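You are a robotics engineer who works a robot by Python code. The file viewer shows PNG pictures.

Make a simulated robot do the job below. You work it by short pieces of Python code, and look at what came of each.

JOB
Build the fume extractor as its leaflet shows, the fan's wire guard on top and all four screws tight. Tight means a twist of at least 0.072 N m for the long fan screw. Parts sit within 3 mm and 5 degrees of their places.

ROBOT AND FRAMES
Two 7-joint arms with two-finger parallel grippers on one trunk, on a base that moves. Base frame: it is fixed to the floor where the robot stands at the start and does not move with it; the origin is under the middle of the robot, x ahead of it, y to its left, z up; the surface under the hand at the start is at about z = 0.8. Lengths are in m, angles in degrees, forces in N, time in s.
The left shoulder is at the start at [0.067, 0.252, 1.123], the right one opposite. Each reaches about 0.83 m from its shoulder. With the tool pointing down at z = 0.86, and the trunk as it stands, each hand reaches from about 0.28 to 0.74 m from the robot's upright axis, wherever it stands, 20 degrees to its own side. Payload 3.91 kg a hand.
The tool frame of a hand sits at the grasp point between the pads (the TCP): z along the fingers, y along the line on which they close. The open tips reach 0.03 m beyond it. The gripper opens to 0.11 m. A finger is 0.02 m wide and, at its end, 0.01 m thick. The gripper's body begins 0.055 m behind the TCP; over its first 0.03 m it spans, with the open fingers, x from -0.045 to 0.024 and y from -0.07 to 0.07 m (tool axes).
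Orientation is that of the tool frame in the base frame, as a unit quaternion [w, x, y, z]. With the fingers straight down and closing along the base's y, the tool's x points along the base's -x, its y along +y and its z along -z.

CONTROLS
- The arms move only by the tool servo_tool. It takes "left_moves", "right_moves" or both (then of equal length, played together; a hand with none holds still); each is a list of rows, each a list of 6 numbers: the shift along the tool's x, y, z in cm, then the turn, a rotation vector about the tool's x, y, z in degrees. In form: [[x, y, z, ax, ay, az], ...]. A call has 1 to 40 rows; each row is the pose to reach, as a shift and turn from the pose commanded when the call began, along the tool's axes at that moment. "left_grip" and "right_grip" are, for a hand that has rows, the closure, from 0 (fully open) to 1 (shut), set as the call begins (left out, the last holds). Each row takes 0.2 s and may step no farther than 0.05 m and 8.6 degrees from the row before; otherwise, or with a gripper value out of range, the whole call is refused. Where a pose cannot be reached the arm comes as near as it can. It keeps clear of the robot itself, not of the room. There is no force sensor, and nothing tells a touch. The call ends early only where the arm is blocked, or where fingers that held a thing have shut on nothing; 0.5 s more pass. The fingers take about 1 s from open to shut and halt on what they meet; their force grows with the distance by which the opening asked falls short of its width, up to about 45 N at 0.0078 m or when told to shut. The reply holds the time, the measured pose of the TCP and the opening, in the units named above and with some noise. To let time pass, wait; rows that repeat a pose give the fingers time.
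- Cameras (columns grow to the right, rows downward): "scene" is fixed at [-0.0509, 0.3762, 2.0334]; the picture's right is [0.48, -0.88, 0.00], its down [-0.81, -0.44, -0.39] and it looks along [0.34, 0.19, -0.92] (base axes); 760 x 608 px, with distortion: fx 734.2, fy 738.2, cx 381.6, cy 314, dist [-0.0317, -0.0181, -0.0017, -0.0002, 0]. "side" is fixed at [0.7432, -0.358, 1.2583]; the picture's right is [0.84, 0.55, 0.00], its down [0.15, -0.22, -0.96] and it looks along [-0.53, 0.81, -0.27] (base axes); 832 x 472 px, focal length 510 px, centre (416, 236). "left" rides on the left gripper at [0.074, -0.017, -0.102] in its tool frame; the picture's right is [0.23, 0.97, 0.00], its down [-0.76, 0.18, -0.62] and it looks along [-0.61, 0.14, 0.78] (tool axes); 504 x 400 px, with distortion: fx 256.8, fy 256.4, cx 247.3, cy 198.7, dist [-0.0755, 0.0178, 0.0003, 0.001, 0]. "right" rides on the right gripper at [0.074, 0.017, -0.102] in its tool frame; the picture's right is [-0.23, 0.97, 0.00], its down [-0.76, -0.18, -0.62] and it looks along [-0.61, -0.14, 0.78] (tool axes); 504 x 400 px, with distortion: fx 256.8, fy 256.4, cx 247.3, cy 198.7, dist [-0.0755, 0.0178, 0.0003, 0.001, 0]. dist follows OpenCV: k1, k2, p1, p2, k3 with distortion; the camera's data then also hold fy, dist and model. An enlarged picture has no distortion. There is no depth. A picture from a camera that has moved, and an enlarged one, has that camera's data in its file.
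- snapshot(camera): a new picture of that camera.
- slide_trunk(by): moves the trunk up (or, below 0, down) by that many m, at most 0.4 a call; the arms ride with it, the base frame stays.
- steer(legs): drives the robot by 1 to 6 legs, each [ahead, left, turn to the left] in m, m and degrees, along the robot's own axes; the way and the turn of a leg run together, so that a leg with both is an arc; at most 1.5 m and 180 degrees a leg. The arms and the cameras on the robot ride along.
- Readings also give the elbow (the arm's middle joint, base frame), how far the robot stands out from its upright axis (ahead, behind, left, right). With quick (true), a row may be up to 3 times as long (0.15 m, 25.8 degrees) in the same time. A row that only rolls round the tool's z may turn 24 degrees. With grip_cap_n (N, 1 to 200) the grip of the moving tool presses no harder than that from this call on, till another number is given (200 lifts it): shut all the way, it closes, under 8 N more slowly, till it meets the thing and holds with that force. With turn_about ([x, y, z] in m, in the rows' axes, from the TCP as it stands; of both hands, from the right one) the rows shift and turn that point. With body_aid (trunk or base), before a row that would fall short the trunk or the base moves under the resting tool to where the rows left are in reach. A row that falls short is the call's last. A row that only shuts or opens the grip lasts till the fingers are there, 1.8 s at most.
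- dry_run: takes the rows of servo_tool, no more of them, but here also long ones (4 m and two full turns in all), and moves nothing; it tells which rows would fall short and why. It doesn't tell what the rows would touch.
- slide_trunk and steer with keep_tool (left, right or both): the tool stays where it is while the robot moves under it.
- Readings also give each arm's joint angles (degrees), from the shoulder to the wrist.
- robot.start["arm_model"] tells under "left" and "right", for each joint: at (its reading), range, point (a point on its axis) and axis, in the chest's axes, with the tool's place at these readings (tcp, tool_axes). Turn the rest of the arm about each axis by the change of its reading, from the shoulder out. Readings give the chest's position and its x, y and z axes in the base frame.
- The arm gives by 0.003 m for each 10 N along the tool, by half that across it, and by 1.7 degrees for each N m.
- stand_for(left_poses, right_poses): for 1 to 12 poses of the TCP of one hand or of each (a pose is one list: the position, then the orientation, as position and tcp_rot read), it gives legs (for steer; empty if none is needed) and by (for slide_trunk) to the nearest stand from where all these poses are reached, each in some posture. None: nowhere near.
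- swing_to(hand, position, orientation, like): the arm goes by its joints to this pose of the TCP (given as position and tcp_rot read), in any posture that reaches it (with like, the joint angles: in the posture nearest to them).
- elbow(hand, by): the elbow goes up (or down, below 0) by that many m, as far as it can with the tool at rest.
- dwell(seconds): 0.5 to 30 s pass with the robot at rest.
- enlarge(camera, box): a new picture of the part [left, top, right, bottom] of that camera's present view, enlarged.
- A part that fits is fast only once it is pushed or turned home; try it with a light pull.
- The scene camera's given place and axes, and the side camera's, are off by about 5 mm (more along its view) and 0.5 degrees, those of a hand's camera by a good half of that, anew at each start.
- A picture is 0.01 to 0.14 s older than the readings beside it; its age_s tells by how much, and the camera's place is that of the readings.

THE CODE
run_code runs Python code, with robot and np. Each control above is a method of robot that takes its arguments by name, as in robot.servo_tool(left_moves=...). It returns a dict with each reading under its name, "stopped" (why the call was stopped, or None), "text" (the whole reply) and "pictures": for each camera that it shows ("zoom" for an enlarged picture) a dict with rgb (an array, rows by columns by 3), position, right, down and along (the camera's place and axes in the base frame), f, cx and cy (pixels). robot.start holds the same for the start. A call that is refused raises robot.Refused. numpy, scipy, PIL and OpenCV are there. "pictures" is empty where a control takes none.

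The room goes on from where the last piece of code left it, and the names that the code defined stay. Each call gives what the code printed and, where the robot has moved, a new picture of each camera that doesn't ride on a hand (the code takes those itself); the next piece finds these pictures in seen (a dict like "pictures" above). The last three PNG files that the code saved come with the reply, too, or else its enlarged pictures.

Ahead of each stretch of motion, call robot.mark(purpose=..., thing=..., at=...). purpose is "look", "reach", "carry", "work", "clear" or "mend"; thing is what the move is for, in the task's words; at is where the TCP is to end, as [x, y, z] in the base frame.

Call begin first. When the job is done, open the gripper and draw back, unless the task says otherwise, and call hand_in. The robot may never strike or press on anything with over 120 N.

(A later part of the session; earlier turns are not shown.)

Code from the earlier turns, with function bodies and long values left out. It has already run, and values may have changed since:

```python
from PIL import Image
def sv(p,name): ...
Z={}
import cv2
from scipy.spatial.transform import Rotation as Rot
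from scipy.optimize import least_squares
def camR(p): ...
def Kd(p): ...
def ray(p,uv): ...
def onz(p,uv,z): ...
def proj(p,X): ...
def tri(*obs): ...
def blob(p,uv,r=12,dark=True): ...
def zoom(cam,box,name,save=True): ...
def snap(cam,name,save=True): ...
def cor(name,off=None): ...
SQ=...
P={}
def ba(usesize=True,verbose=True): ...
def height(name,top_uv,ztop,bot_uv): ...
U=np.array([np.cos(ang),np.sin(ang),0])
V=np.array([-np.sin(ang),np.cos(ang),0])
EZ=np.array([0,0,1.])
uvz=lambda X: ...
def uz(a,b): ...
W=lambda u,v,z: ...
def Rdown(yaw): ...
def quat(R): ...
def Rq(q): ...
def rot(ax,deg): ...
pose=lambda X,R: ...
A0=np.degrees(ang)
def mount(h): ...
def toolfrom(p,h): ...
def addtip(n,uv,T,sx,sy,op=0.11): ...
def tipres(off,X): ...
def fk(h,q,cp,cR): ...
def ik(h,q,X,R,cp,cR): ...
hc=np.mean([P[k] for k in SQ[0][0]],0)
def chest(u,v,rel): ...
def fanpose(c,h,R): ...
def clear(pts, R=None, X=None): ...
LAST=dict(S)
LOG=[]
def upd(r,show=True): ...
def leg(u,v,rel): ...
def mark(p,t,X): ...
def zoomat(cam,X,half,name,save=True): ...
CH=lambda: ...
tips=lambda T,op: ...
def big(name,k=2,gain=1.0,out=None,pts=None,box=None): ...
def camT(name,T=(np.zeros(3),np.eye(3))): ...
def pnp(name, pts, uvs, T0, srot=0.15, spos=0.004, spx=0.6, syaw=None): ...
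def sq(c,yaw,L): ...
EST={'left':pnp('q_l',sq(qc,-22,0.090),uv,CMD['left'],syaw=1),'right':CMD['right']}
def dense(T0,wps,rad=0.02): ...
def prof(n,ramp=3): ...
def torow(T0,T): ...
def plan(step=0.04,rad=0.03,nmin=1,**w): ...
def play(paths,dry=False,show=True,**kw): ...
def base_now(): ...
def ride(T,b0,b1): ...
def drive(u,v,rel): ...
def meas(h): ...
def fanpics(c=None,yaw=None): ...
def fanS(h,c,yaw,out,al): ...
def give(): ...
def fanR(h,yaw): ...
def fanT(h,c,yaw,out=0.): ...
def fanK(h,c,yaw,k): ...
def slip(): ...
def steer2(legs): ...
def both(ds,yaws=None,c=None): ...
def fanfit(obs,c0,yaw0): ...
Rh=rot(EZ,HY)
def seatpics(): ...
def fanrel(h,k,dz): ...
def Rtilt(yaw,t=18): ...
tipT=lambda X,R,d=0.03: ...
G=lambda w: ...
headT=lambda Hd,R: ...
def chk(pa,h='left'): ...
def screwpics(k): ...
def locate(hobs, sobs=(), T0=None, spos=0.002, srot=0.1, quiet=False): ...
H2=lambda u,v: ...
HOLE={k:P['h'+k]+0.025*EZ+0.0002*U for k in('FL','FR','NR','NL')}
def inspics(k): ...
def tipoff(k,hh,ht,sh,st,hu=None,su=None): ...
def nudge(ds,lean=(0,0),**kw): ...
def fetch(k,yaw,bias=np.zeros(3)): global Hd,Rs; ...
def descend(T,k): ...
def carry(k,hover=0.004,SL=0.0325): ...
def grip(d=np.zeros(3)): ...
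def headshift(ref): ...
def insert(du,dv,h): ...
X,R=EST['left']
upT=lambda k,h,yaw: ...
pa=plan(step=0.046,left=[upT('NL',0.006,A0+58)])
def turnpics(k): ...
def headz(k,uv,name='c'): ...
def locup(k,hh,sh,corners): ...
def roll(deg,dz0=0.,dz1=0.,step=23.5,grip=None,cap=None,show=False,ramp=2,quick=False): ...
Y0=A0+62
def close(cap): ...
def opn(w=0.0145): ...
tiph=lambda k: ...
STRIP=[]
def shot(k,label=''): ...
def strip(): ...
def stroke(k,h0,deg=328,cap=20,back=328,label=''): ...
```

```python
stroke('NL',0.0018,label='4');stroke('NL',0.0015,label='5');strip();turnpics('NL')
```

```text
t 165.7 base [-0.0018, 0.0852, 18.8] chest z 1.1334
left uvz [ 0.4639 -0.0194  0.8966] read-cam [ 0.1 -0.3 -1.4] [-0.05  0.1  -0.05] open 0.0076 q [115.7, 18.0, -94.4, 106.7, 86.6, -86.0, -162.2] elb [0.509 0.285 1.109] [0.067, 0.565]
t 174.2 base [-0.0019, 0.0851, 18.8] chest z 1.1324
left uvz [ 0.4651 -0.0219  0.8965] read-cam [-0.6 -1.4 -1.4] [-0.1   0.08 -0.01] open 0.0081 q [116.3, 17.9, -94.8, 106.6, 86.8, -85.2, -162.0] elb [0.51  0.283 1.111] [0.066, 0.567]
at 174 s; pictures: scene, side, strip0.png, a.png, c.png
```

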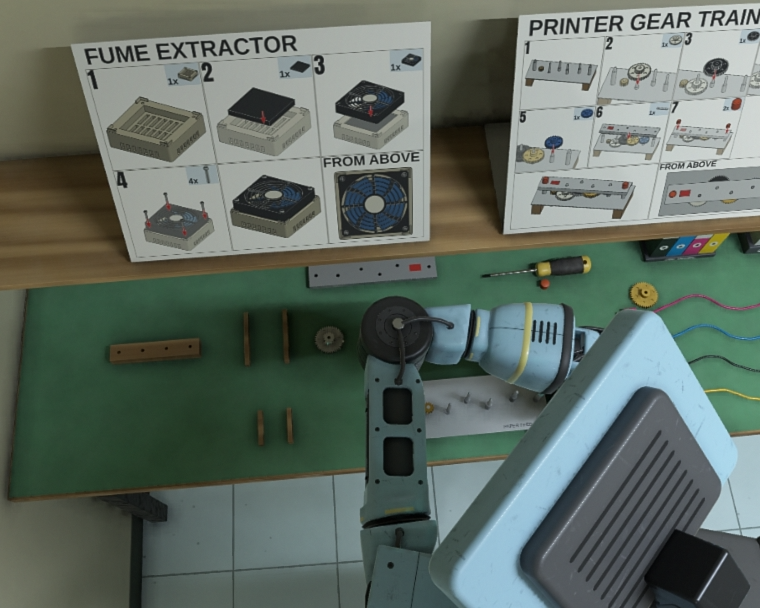

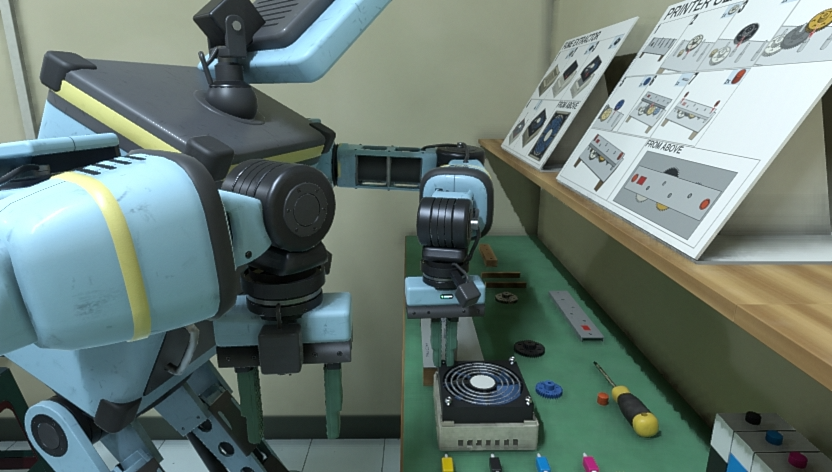

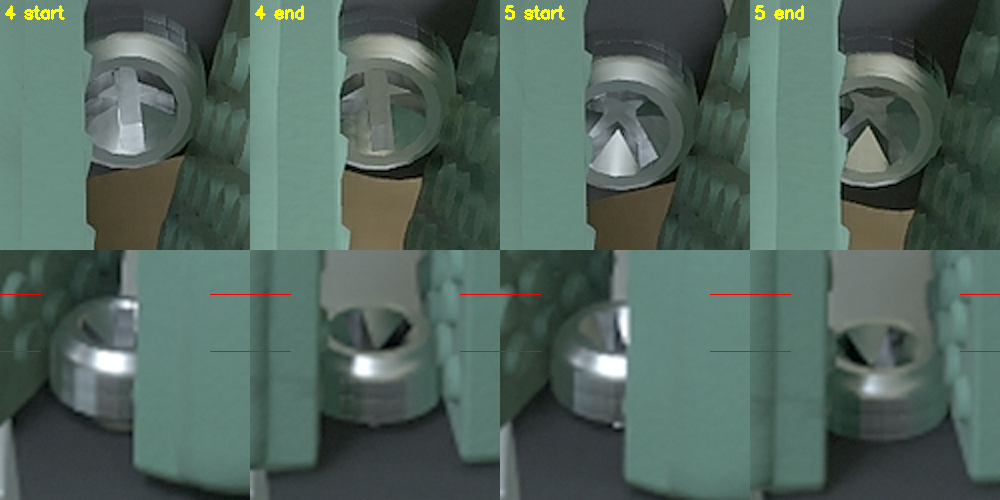

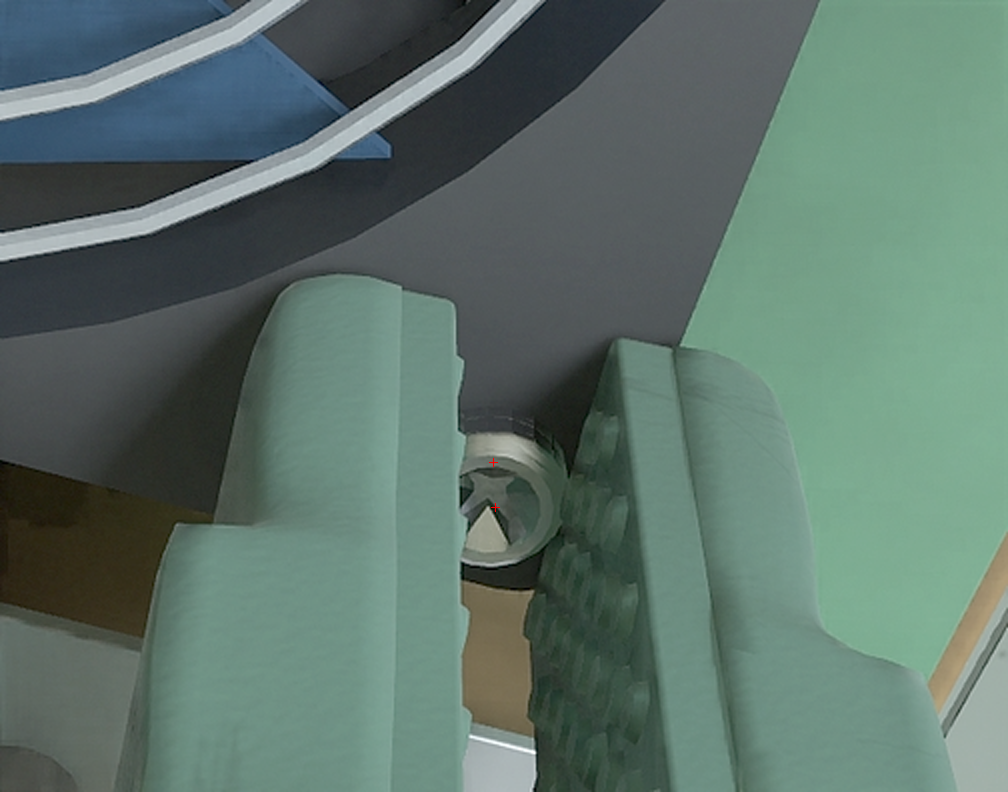

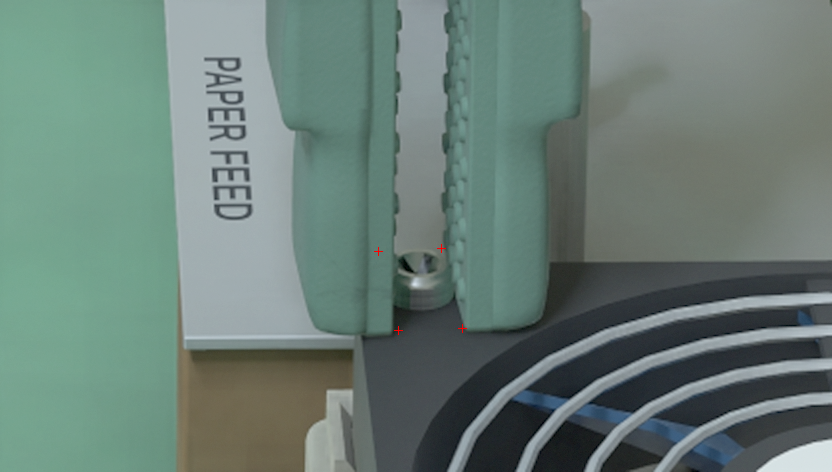

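```python
zoomat('side',hc+0.01*EZ,75,'hs2',False);big('hs2',1,1.6,pts=proj(cor('hs2'),[P[k]+0.025*EZ for k in SQ[0][0]]));big('hs',1,1.6)
def track(a,b,box):
    g=lambda p:cv2.cvtColor(p['rgb'],cv2.COLOR_RGB2GRAY).astype(np.float32);x0,y0,x1,y1=box;m=14
    M=cv2.matchTemplate(g(Z[b])[y0-m:y1+m,x0-m:x1+m],g(Z[a])[y0:y1,x0:x1],cv2.TM_CCOEFF_NORMED);M=cv2.resize(M,None,fx=8,fy=8,interpolation=cv2.INTER_CUBIC);_,c,_,l=cv2.minMaxLoc(M);return round((l[0]+.5)/8-.5-m,1),round((l[1]+.5)/8-.5-m,1),round(c,2)
def moved():
    zoomat('side',hc+0.01*EZ,75,'hs2',False)
    print('px (0.25 mm): hub',track('hs','hs2',(340,135,510,235)),'near rings',track('hs','hs2',(330,270,560,315)),'bracket NR',track('hs','hs2',(165,395,275,440)),'bracket FR',track('hs','hs2',(640,390,740,440)))
moved()
```

```text
px (0.25 mm): hub (-3.3, -0.7, 1.0) near rings (-3.6, -0.9, 0.99) bracket NR (-1.2, 0.2, 0.99) bracket FR (-0.7, 1.2, 0.99)
at 174 s; pictures: hs2.png, hs.png
```

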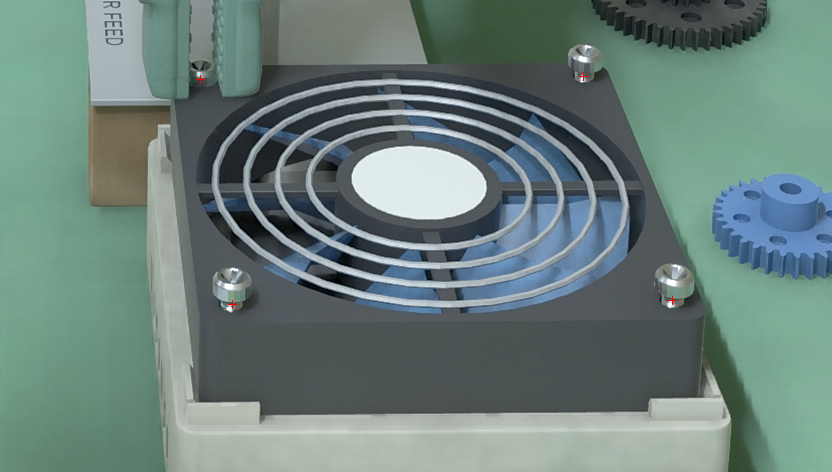

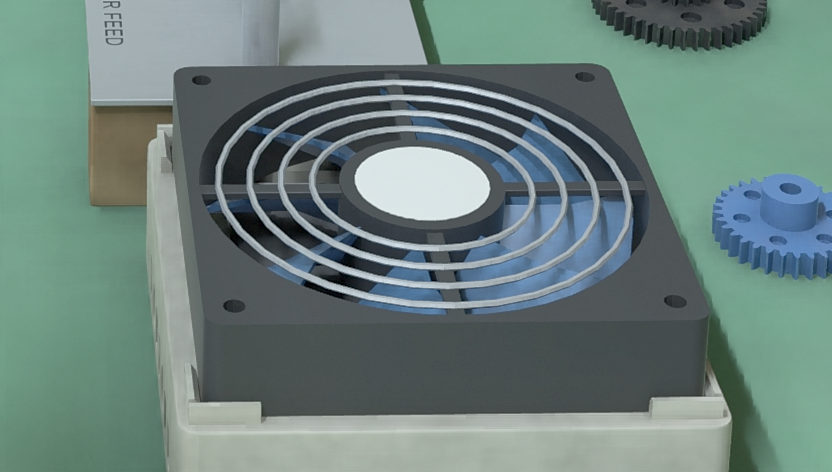

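```python
opn();roll(-328,0,tiph('NL')-0.0014);close(32);shot('NL','6 start')
roll(100,0,0.0002,show=True);shot('NL','100');moved()
strip()
```

```text
t 180.7 base [-0.0019, 0.0852, 18.8] chest z 1.1358
left uvz [ 0.4651 -0.0214  0.8951] read-cam [-0.  -0.5 -1.5] [0.03 0.06 0.11] open 0.0077 q [110.1, 18.0, -88.6, 106.4, 82.7, -91.0, 65.1] elb [0.506 0.285 1.084] [0.073, 0.565]
px (0.25 mm): hub (-0.7, -0.4, 1.0) near rings (-0.9, -0.4, 0.99) bracket NR (-1.4, -0.1, 0.99) bracket FR (-1.1, 0.9, 0.99)
at 181 s; pictures: scene, side, strip0.png
```

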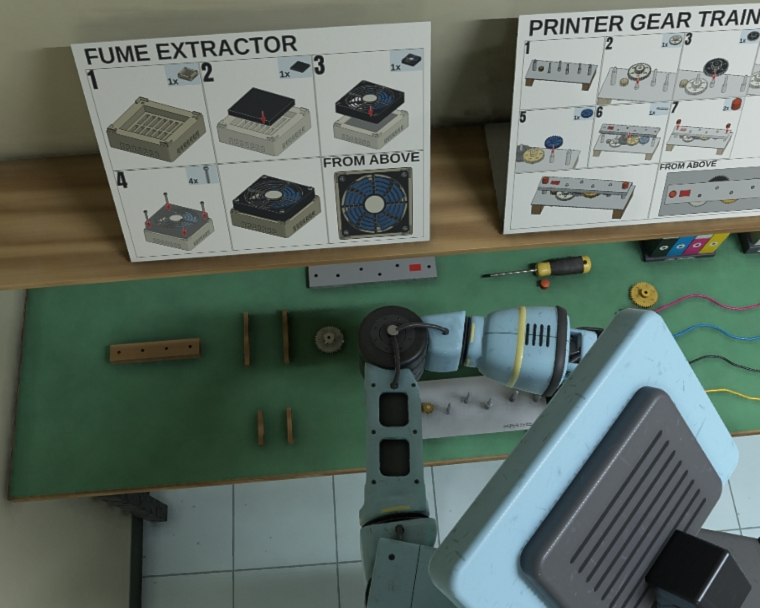

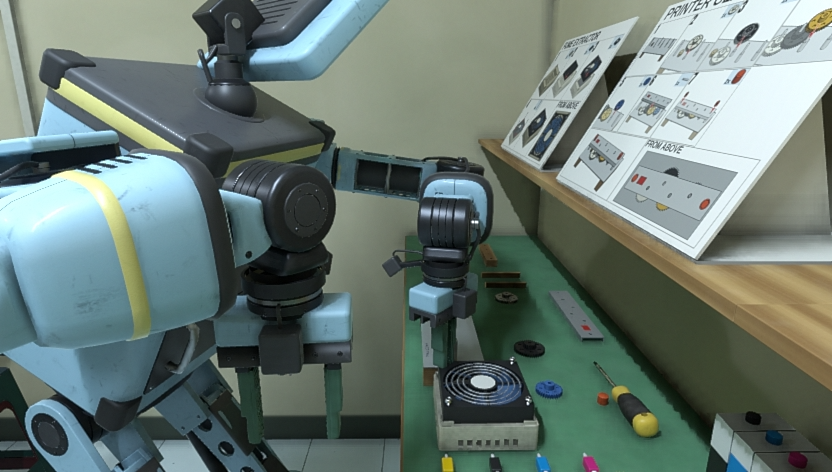

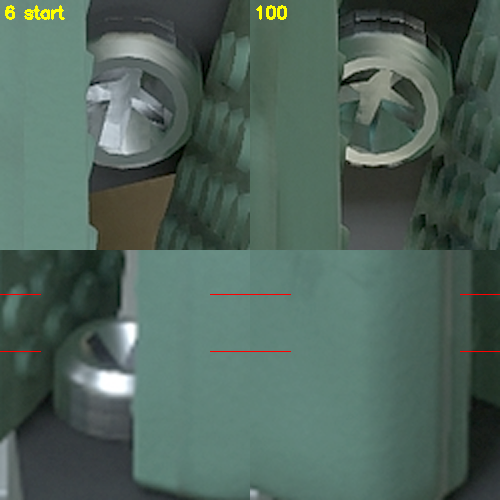

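```python
shot('NL','100');roll(40,0,0.00005,show=True);shot('NL','140');moved();strip()
```

```text
t 181.5 base [-0.0018, 0.0852, 18.8] chest z 1.1334
left uvz [ 0.4647 -0.0224  0.8962] read-cam [-1.6  1.1 -1. ] [0.12 0.05 0.01] open 0.0076 q [111.6, 18.0, -89.9, 106.4, 83.8, -89.8, 25.3] elb [0.508 0.284 1.089] [0.07, 0.566]
px (0.25 mm): hub (-0.4, -0.4, 1.0) near rings (-0.6, -0.4, 0.99) bracket NR (-1.4, -0.1, 0.99) bracket FR (-1.1, 0.9, 0.99)
at 181 s; pictures: scene, side, strip0.png
```

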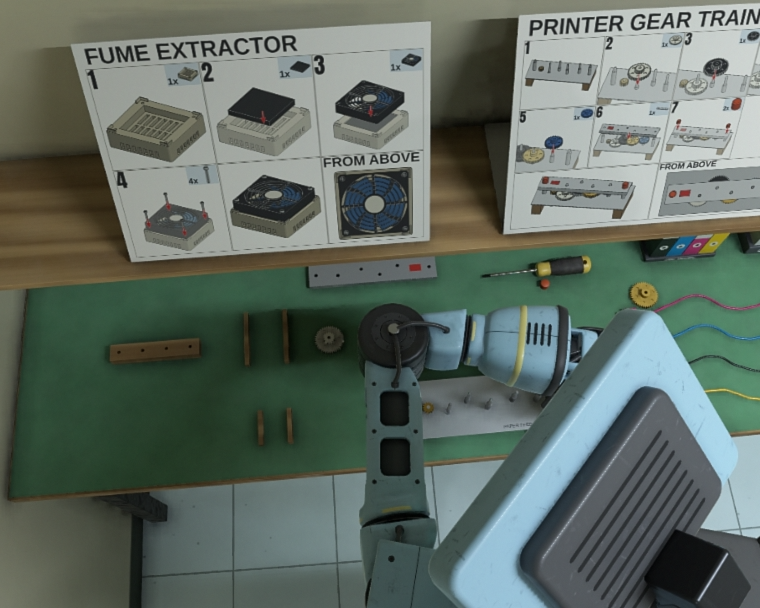

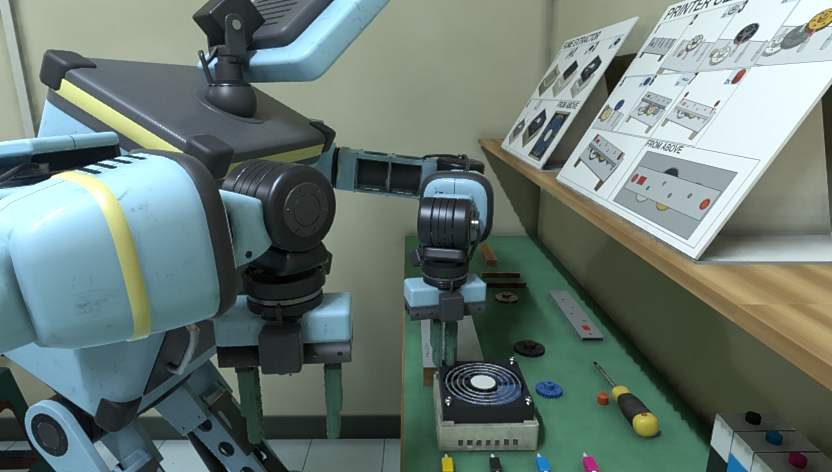

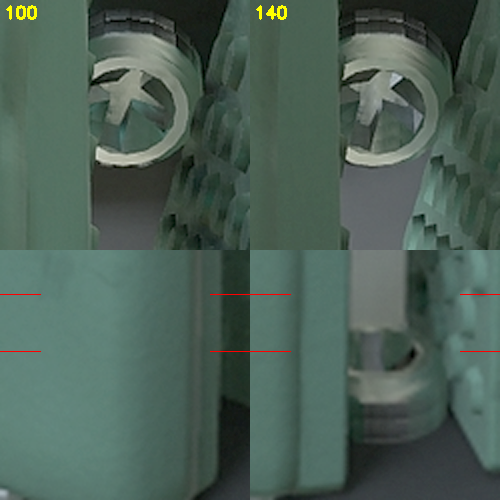

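```python
shot('NL','140');roll(40,0,0.00005,show=True);shot('NL','180');moved();strip()
```

```text
t 182.2 base [-0.0018, 0.0852, 18.8] chest z 1.1357
left uvz [ 0.4641 -0.0221  0.8963] read-cam [-1.1  1.2 -1.1] [ 0.02 -0.   -0.08] open 0.0081 q [112.2, 18.0, -91.1, 106.3, 84.3, -88.8, -14.3] elb [0.507 0.284 1.094] [0.069, 0.566]
px (0.25 mm): hub (-0.4, -0.4, 1.0) near rings (-0.6, -0.4, 0.99) bracket NR (-1.4, -0.1, 0.99) bracket FR (-1.1, 0.9, 0.99)
at 182 s; pictures: scene, side, strip0.png
```

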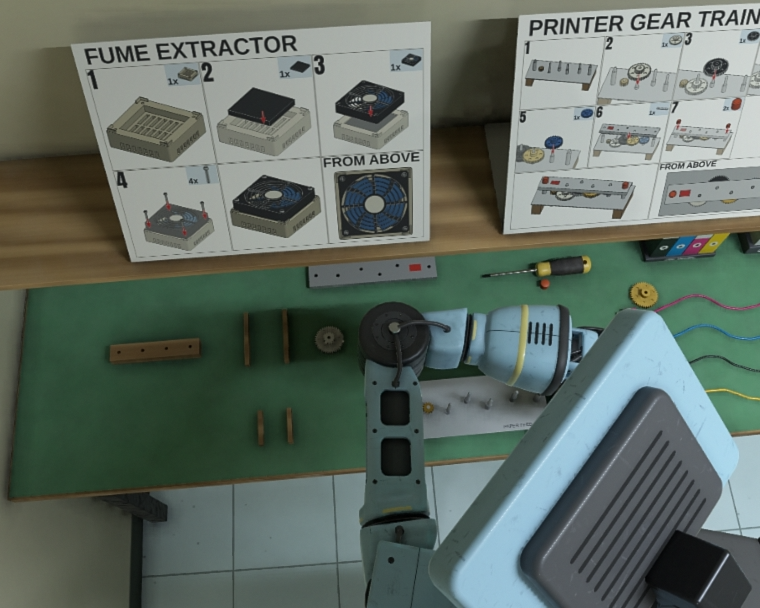

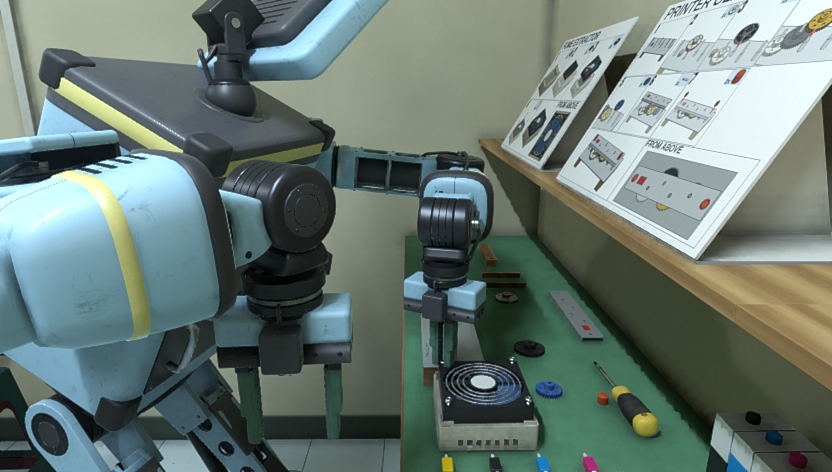

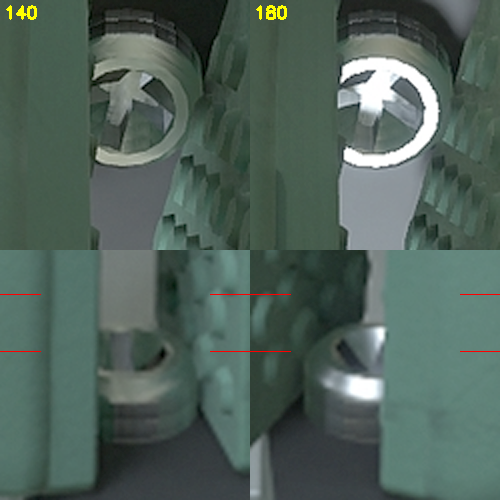

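```python
shot('NL','180');roll(40,0,0.00005,show=True);shot('NL','220');moved();strip()
yawerr=lambda:round(float(np.degrees(Rot.from_matrix(meas('left')[1]@EST['left'][1].T).as_rotvec())[2]),2)
print(yawerr())
for l,T in LOG[-22:]:
    R=Rot.from_matrix([Rq(l['left_tcp_rot']),T['left'][1]]).mean().as_matrix();print(l['clock'],l['left_opening'],round((Y0-np.degrees(np.arctan2(-R[0,1],R[1,1]))+5)%360-5,2),end=' | ')
```

```text
t 183.0 base [-0.0018, 0.0852, 18.8] chest z 1.1333
left uvz [ 0.4633 -0.0214  0.898 ] read-cam [-0.1  1.3 -2.8] [ 0.12 -0.03 -0.01] open 0.0073 q [113.8, 17.9, -92.3, 106.3, 85.4, -87.8, -54.3] elb [0.509 0.284 1.099] [0.067, 0.566]
px (0.25 mm): hub (-0.3, -0.4, 1.0) near rings (-0.6, -0.6, 0.99) bracket NR (-1.4, -0.2, 0.99) bracket FR (-1.1, 0.9, 0.99)
-0.03
144.5 0.0147 -0.08 | 145.0 0.0084 -0.16 | 148.6 0.008 328.07 | 149.1 0.0149 328.08 | 152.7 0.0149 -0.14 | 153.5 0.0079 -0.13 | 157.1 0.0075 328.07 | 157.6 0.015 328.21 | 161.2 0.015 -0.01 | 162.1 0.0077 -0.09 | 165.7 0.0076 328.27 | 166.2 0.0146 328.34 | 169.8 0.0147 -0.07 | 170.6 0.0081 -0.1 | 174.2 0.0081 328.14 | 174.7 0.0146 328.38 | 178.3 0.0149 -0.16 | 178.9 0.0077 0.12 | 180.7 0.0077 100.24 | 181.5 0.0076 140.25 | 182.2 0.0081 179.79 | 183.0 0.0073 220.03 |
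at 183 s; pictures: scene, side, strip0.png
```

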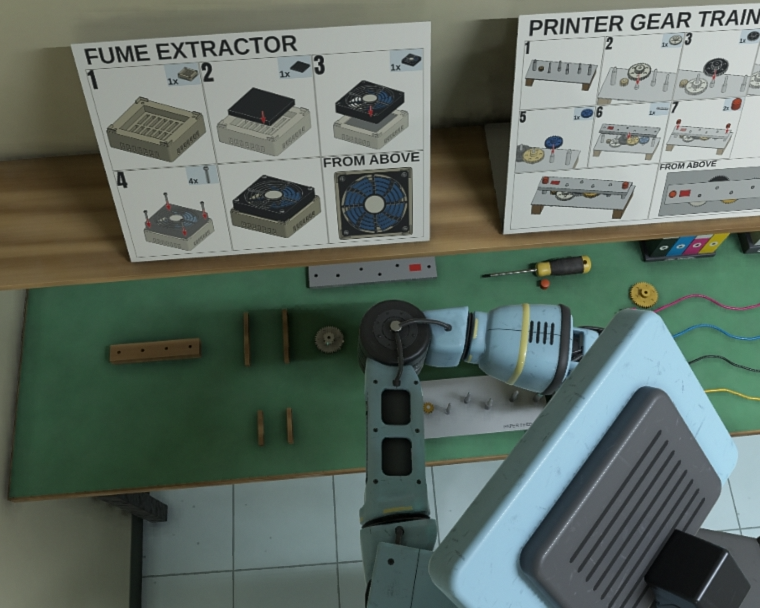

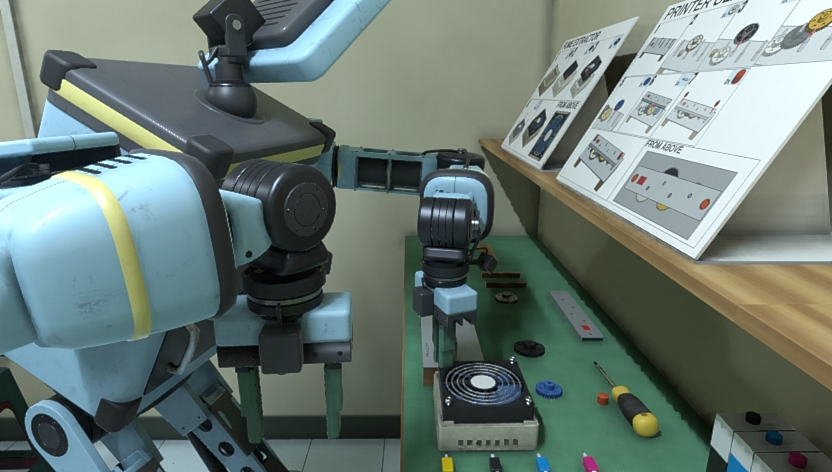

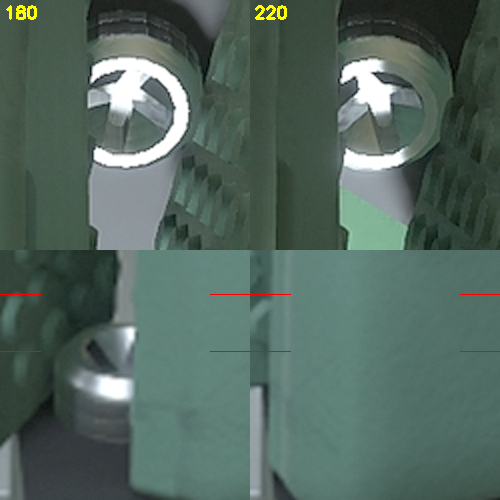

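```python
def topview(k,name='a',T=None):
    # the head's top plane, seen from above in the bench's axes (u up, v left)
    T=T or EST['left'];p=camT(name,T);g=np.linspace(0.0065,-0.0065,250);uu,vv=np.meshgrid(g,g,indexing='ij')
    X=HOLE[k]+0.004*EZ+uu.reshape(-1,1)*U+vv.reshape(-1,1)*V;m=(proj(p,X)-0.5).reshape(250,250,2).astype(np.float32)
    return cv2.remap(Z[name]['rgb'],m[...,0],m[...,1],cv2.INTER_CUBIC)
def yawchange(a,b):
    g=lambda n:cv2.cvtColor(Z[n]['rgb'],cv2.COLOR_RGB2GRAY)
    p0=cv2.goodFeaturesToTrack(g(a),300,0.02,8);p1,st,er=cv2.calcOpticalFlowPyrLK(g(a),g(b),p0,None,winSize=(21,21),criteria=(3,50,0.001))
    return p0[:,0],p1[:,0]
BOX=[[0,0,250,197],[254,0,504,197]]
def pre(): 
    for i,b in enumerate(BOX): zoom('left',b,'y0%d'%i,False)
def post():
    for i,b in enumerate(BOX): zoom('left',b,'y1%d'%i,False)
    T=EST['left'];A=[];B=[]
    for i in range(2):
        p0,p1=yawchange('y0%d'%i,'y1%d'%i);p=camT('y0%d'%i,T)
        for a,b in zip(p0,p1):
            q=T[1].T@(onz(p,a,T[0][2]-0.015)-T[0])
            if abs(q[1])<0.032 and q[0]<0.025: continue
            X=onz(p,a,0.865)
            if np.abs(Rh.T@(X-hc))[:2].max()>0.061:
                X=onz(p,a,0.835);x=uvz(X)
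                if not(0.43<x[0]<0.535 and -0.14<x[1]<0.27): X=onz(p,a,0.808)
                if uvz(X)[0]<0.39: continue
            J=[]
            for j in range(6):
                d=np.zeros(6);d[j]=1e-4;J.append((proj(camT('y0%d'%i,(T[0]+d[:3],Rot.from_rotvec(d[3:]).as_matrix()@T[1])),X)[0]-a)/1e-4)
            A.append(np.array(J).T);B.append(b-a)
    A=np.vstack(A);B=np.concatenate(B);s=least_squares(lambda x:np.r_[(A@x-B)/0.1,x/0.003],np.zeros(6),loss='cauchy',x_scale=1e-4)
    sd=np.sqrt(np.diag(np.linalg.inv(s.jac.T@s.jac)))
    print('spring: n',len(B)//2,'shift mm',(s.x[:3]*1000).round(2),'rot deg',np.degrees(s.x[3:]).round(3),'sd',np.degrees(sd[5]).round(3),'-> twist N m',round(-np.degrees(s.x[5])/1.7,3))
tv=[topview('NL')];shot('NL','220')
roll(45,0,0,step=15,grip=1.0,cap=45,show=True);shot('NL','265');tv.append(topview('NL'));moved();print(yawerr())
pre();opn();post();shot('NL','open');tv.append(topview('NL'));strip();Image.fromarray(np.hstack(tv)).save('tv.png')
```

```text
t 184.3 base [-0.0018, 0.0852, 18.8] chest z 1.1348
left uvz [ 0.4647 -0.0217  0.8956] read-cam [-1.6  0.7 -0.4] [-0.01  0.17 -0.05] open 0.0074 q [114.4, 17.8, -93.3, 106.3, 85.8, -87.0, -99.0] elb [0.508 0.283 1.105] [0.069, 0.567]
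px (0.25 mm): hub (-0.3, -0.4, 1.0) near rings (-0.6, -0.6, 0.99) bracket NR (-1.4, -0.2, 0.99) bracket FR (-1.1, 0.9, 0.99)
0.21
spring: n 242 shift mm [-0.04 -0.02  0.04] rot deg [-0.044  0.008 -0.862] sd 0.004 -> twist N m 0.507
at 185 s; pictures: scene, side, strip0.png, tv.png
```

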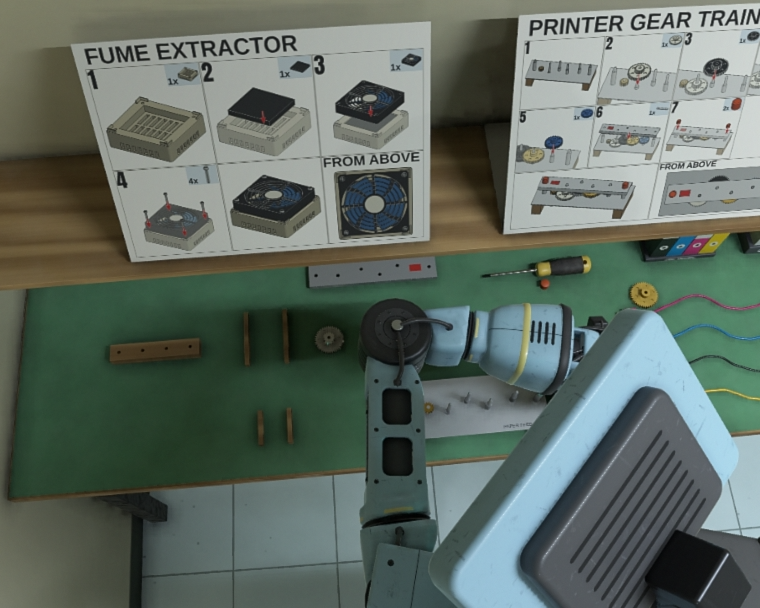

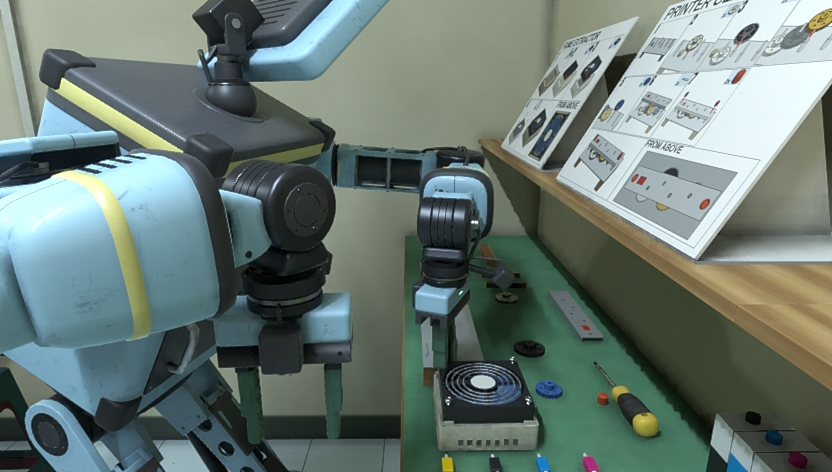

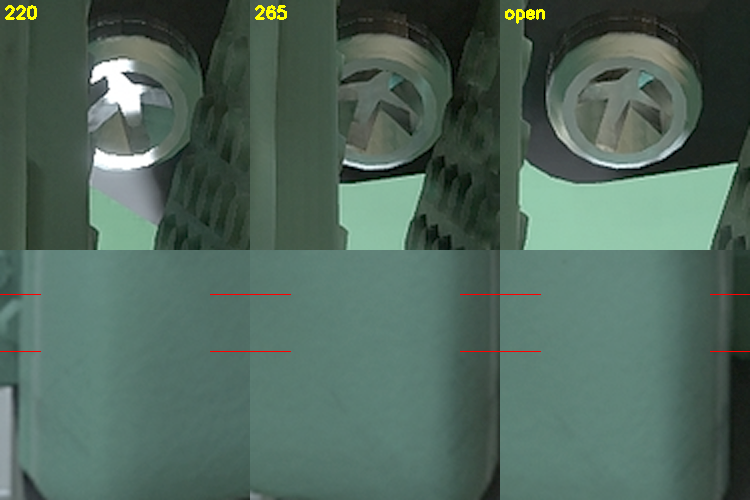

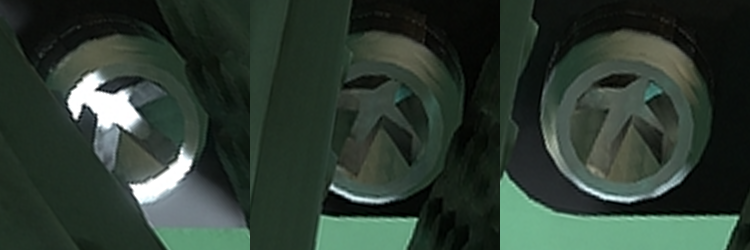

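```python
YAW=Y0-265
def hop(k,yaw,h=0.0065):
    global YAW
    X,R=EST['left'];Xe=upT(k,h,yaw)[0];top=0.8649+0.03+0.018
    at,L_=dense((X,R),[(np.r_[X[:2],top],R),(np.r_[Xe[:2],top],R),(Xe,R)],0.008)
    deg=YAW-yaw;n=max(10,int(abs(deg)/23.5)+3);A=prof(n,2);B=prof(n,5.5);B=0.5*B+0.5*(3*B**2-2*B**3)
    rows=[[float(x) for x in R.T@(at(b*L_)[0]-X)*100]+[0,0,float(a*deg)] for a,b in zip(A,B)]
    print([(round(float(np.linalg.norm((at(b*L_)[0]-X)[:2]))*1000),round(float(at(b*L_)[0][2]-0.8949)*1000,1)) for b in B])
    mark('reach','screw',upT(k,0.003,yaw)[0])
    r=robot.servo_tool(left_moves=rows,left_grip=G(0.018));EST['left']=(Xe,R@rot(EZ,deg));YAW=yaw;upd(r,'left')
    if r['stopped'] or 'short' in r['text']: print(r['text']);raise RuntimeError('stopped')
    turnpics(k)
hop('FR',A0+84)
```

```text
[(0, 2.1), (0, 5.1), (0, 11.0), (4, 17.2), (18, 18.0), (38, 18.0), (60, 18.0), (83, 18.0), (105, 18.0), (126, 18.0), (140, 18.0), (148, 15.7), (149, 10.6), (149, 7.5), (149, 6.5)]
Traceback (most recent call last):
  File "code92", line 14, in <module>
    hop('FR',A0+84)
    ~~~^^^^^^^^^^^^
  File "code92", line 11, in hop
    r=robot.servo_tool(left_moves=rows,left_grip=G(0.018));EST['left']=(Xe,R@rot(EZ,deg));YAW=yaw;upd(r,'left')
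Refused: row 2 steps farther than a row can; nothing moved
at 185 s; pictures: scene, side
```

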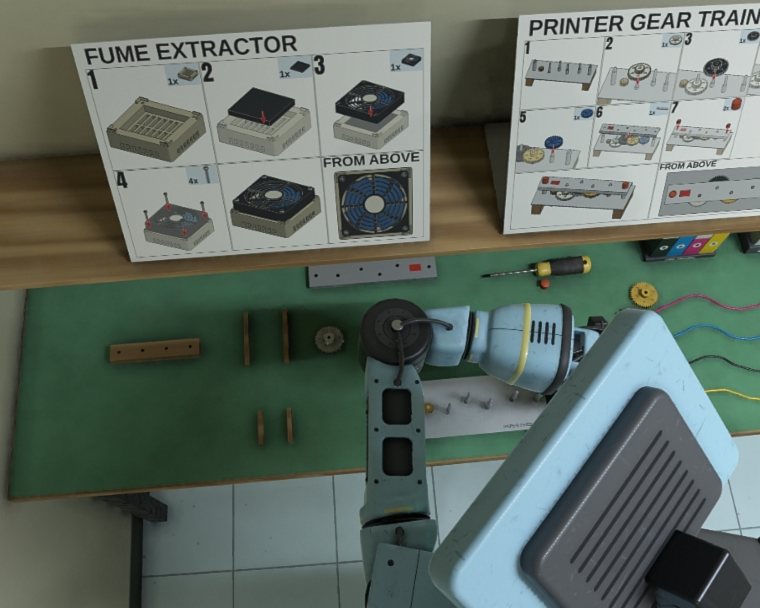

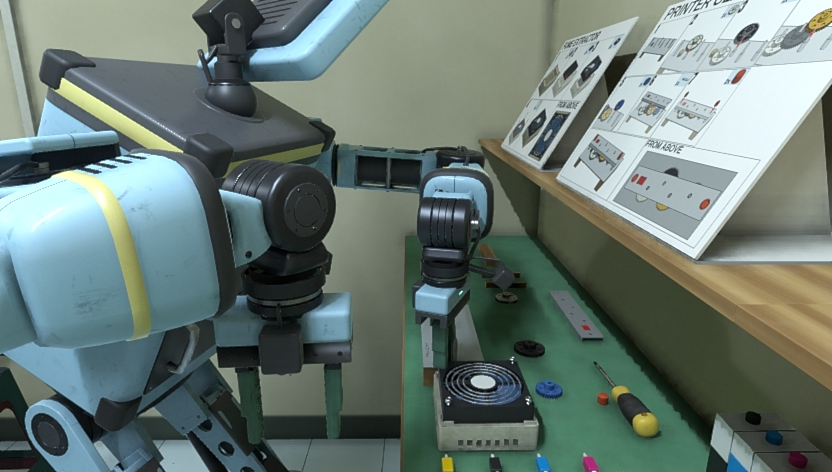

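```python
def hop(k,yaw,h=0.0065):
    global YAW
    X,R=EST['left'];Xe=upT(k,h,yaw)[0];top=0.8649+0.03+0.018
    at,L_=dense((X,R),[(np.r_[X[:2],top],R),(np.r_[Xe[:2],top],R),(Xe,R)],0.008)
    deg=YAW-yaw;n=10
    while np.max(np.diff(prof(n,1.2)))*abs(deg)>8.5:n+=1
    A=prof(n,1.2);B=prof(n,n/4)
    rows=[[float(x) for x in R.T@(at(b*L_)[0]-X)*100]+[0,0,float(a*deg)] for a,b in zip(A,B)];print(n)
    mark('reach','screw',upT(k,0.003,yaw)[0])
    r=robot.servo_tool(left_moves=rows,left_grip=G(0.018));EST['left']=(Xe,R@rot(EZ,deg));YAW=yaw;upd(r,'left')
    if r['stopped'] or 'short' in r['text']: print(r['text']);raise RuntimeError('stopped')
    turnpics(k)
hop('FR',A0+84);zoomat('side',HOLE['NL']+0.008*EZ,35,'NLdone',False);big('NLdone',1,1.5,pts=proj(cor('NLdone'),[HOLE['NL']+0.004*EZ]))
```

```text
35
t 192.3 base [-0.0018, 0.0852, 18.8] chest z 1.1339
left uvz [ 0.5698 -0.1245  0.9008] read-cam [ 0.3 -1.1  0.6] [ 0.03 -0.07  0.05] open 0.0178 q [112.4, -2.0, -87.4, 62.4, 83.7, -90.1, 163.5] elb [0.483 0.17  1.094] [0.016, 0.68]
at 192 s; pictures: scene, side, a.png, c.png, NLdone.png
```

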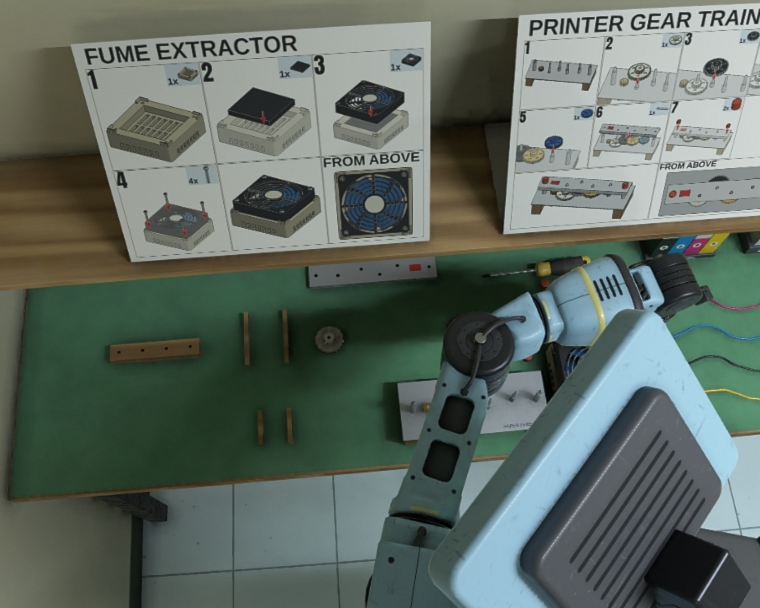

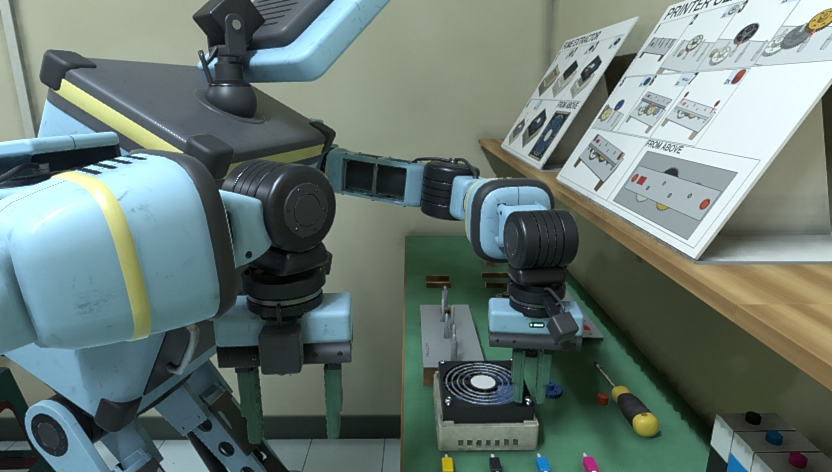

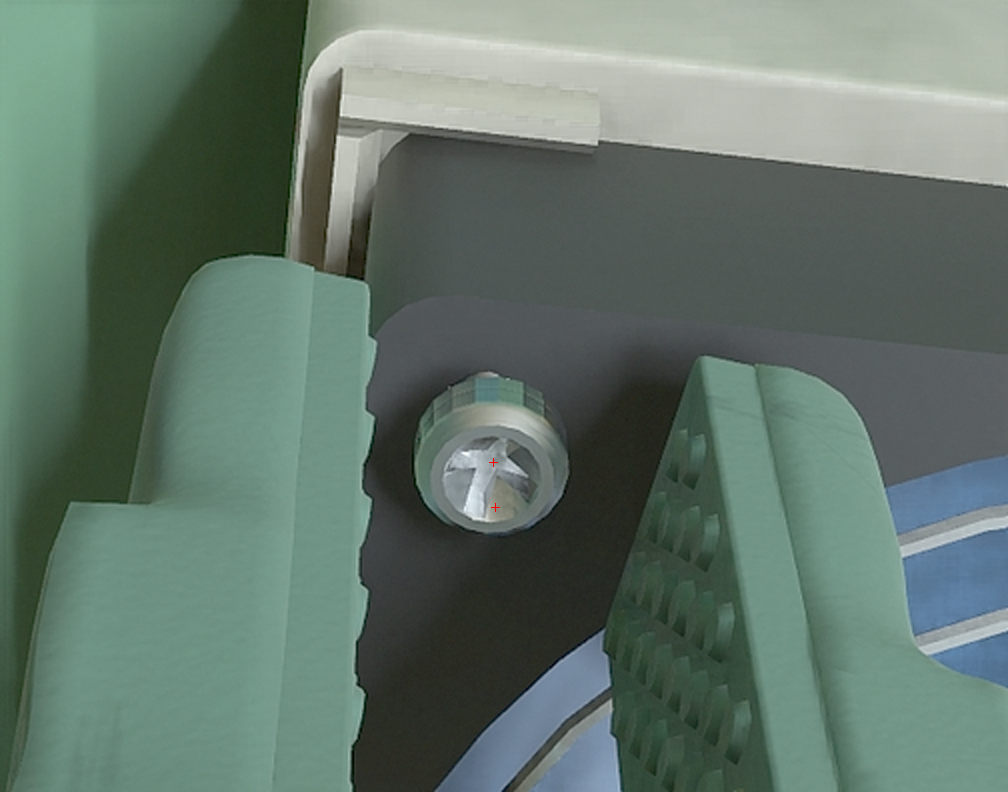

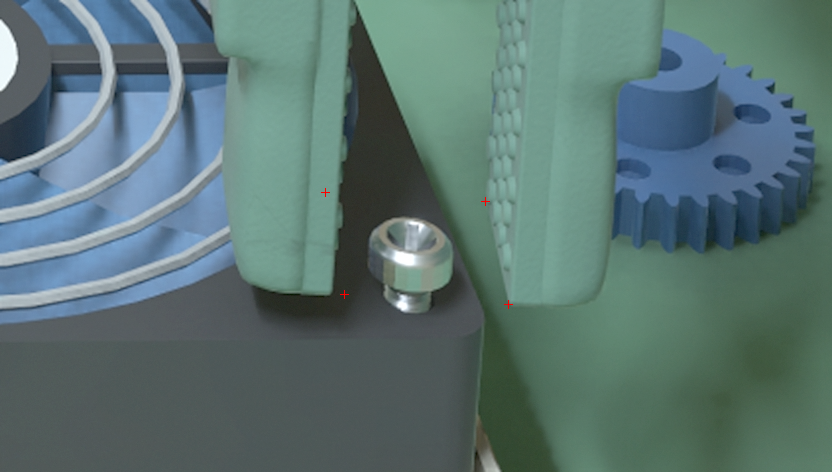

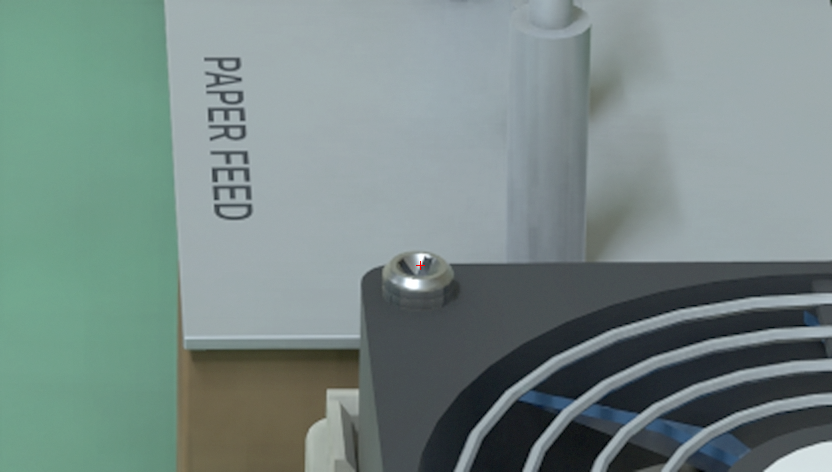

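```python
def locup(k,hh,sh,corners):
    Ht=headz(k,sh);print('head top',uvz(Ht-HOLE[k])*1000)
    T=locate([('a',Ht,H2(*hh))],[('c',[sx*.01,sy*(LAST['left_opening']/2+0.0006),.03],uv) for (sx,sy),uv in corners.items()])
    HOLE[k]=np.r_[Ht[:2],0.8649];print('tip centre - screw',uvz(T[0]+.03*T[1][:,2]-HOLE[k])*1000)
    R=EST['left'][1];EST['left']=(T[0]+.03*T[1][:,2]-.03*R[:,2],R);return T
T=locup('FR',(492,478),(412,235),{(1,1):(332,295),(1,-1):(509,304),(-1,-1):(488,202)})
def first(k):
    play({'left':[upT(k,0.0045,YAW),upT(k,0.003,YAW)]},show=False);mark('work','screw',upT(k,0.001,0)[0])
    close(20);shot(k,'1 start');roll(328,0.0006,0.0013,show=True);shot(k,'1 end')
def stroke(k,h0,deg=328,cap=20,back=328,label=''):
    pre();opn();post();roll(-back,0,tiph(k)-h0);close(cap);shot(k,label+' start');roll(deg,0.0001,0.0001+0.0008*deg/360,show=True);shot(k,label+' end')
first('FR');stroke('FR',0.0024,label='2');stroke('FR',0.0022,label='3');strip();moved()
```

```text
head top [-0.5153  0.1348  8.0087]
loc shift [0.85 0.94 0.32] vs EST [-0.69 -0.09  0.04] rot vs EST [ 0.18 -0.09  0.01] res [ 0.   0.1  1.  -0.   0.1  0.4 -1.3 -0.5]
tip centre - screw [-0.0842 -0.173   6.5384]
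EXTRA {"left joints allow a turn about the tool's z of": [330.0, -10.0]}
t 197.6 base [-0.0018, 0.0852, 18.8] chest z 1.1351
left uvz [ 0.5711 -0.1257  0.8968] read-cam [ 0.2  0.9 -1.3] [-0.01  0.03  0.06] open 0.0081 q [114.4, -2.1, -92.2, 61.9, 87.9, -86.7, -164.9] elb [0.484 0.17  1.105] [0.016, 0.68]
spring: n 126 shift mm [-0.19  0.11 -0.09] rot deg [-0.034 -0.23  -0.83 ] sd 0.005 -> twist N m 0.488
t 206.2 base [-0.0018, 0.0852, 18.8] chest z 1.1343
left uvz [ 0.5701 -0.1249  0.8963] read-cam [-0.3 -0.6  0.4] [ 0.11 -0.22 -0.01] open 0.0077 q [114.6, -2.2, -92.4, 61.7, 88.2, -86.7, -165.0] elb [0.483 0.171 1.105] [0.016, 0.679]
spring: n 120 shift mm [ 0.18 -0.62  0.01] rot deg [ 0.034  0.012 -0.406] sd 0.005 -> twist N m 0.239
t 214.9 base [-0.0019, 0.0852, 18.8] chest z 1.1341
left uvz [ 0.5693 -0.1241  0.897 ] read-cam [ 1.6  0.6 -2.2] [ 0.16 -0.05 -0.05] open 0.0079 q [114.3, -2.1, -91.9, 61.7, 87.8, -87.2, -165.2] elb [0.483 0.172 1.103] [0.016, 0.678]
px (0.25 mm): hub (0.4, -0.3, 1.0) near rings (-0.1, -0.4, 0.99) bracket NR (-0.8, -0.2, 0.99) bracket FR (-0.4, 1.4, 0.99)
at 215 s; pictures: scene, side, strip0.png, strip1.png
```

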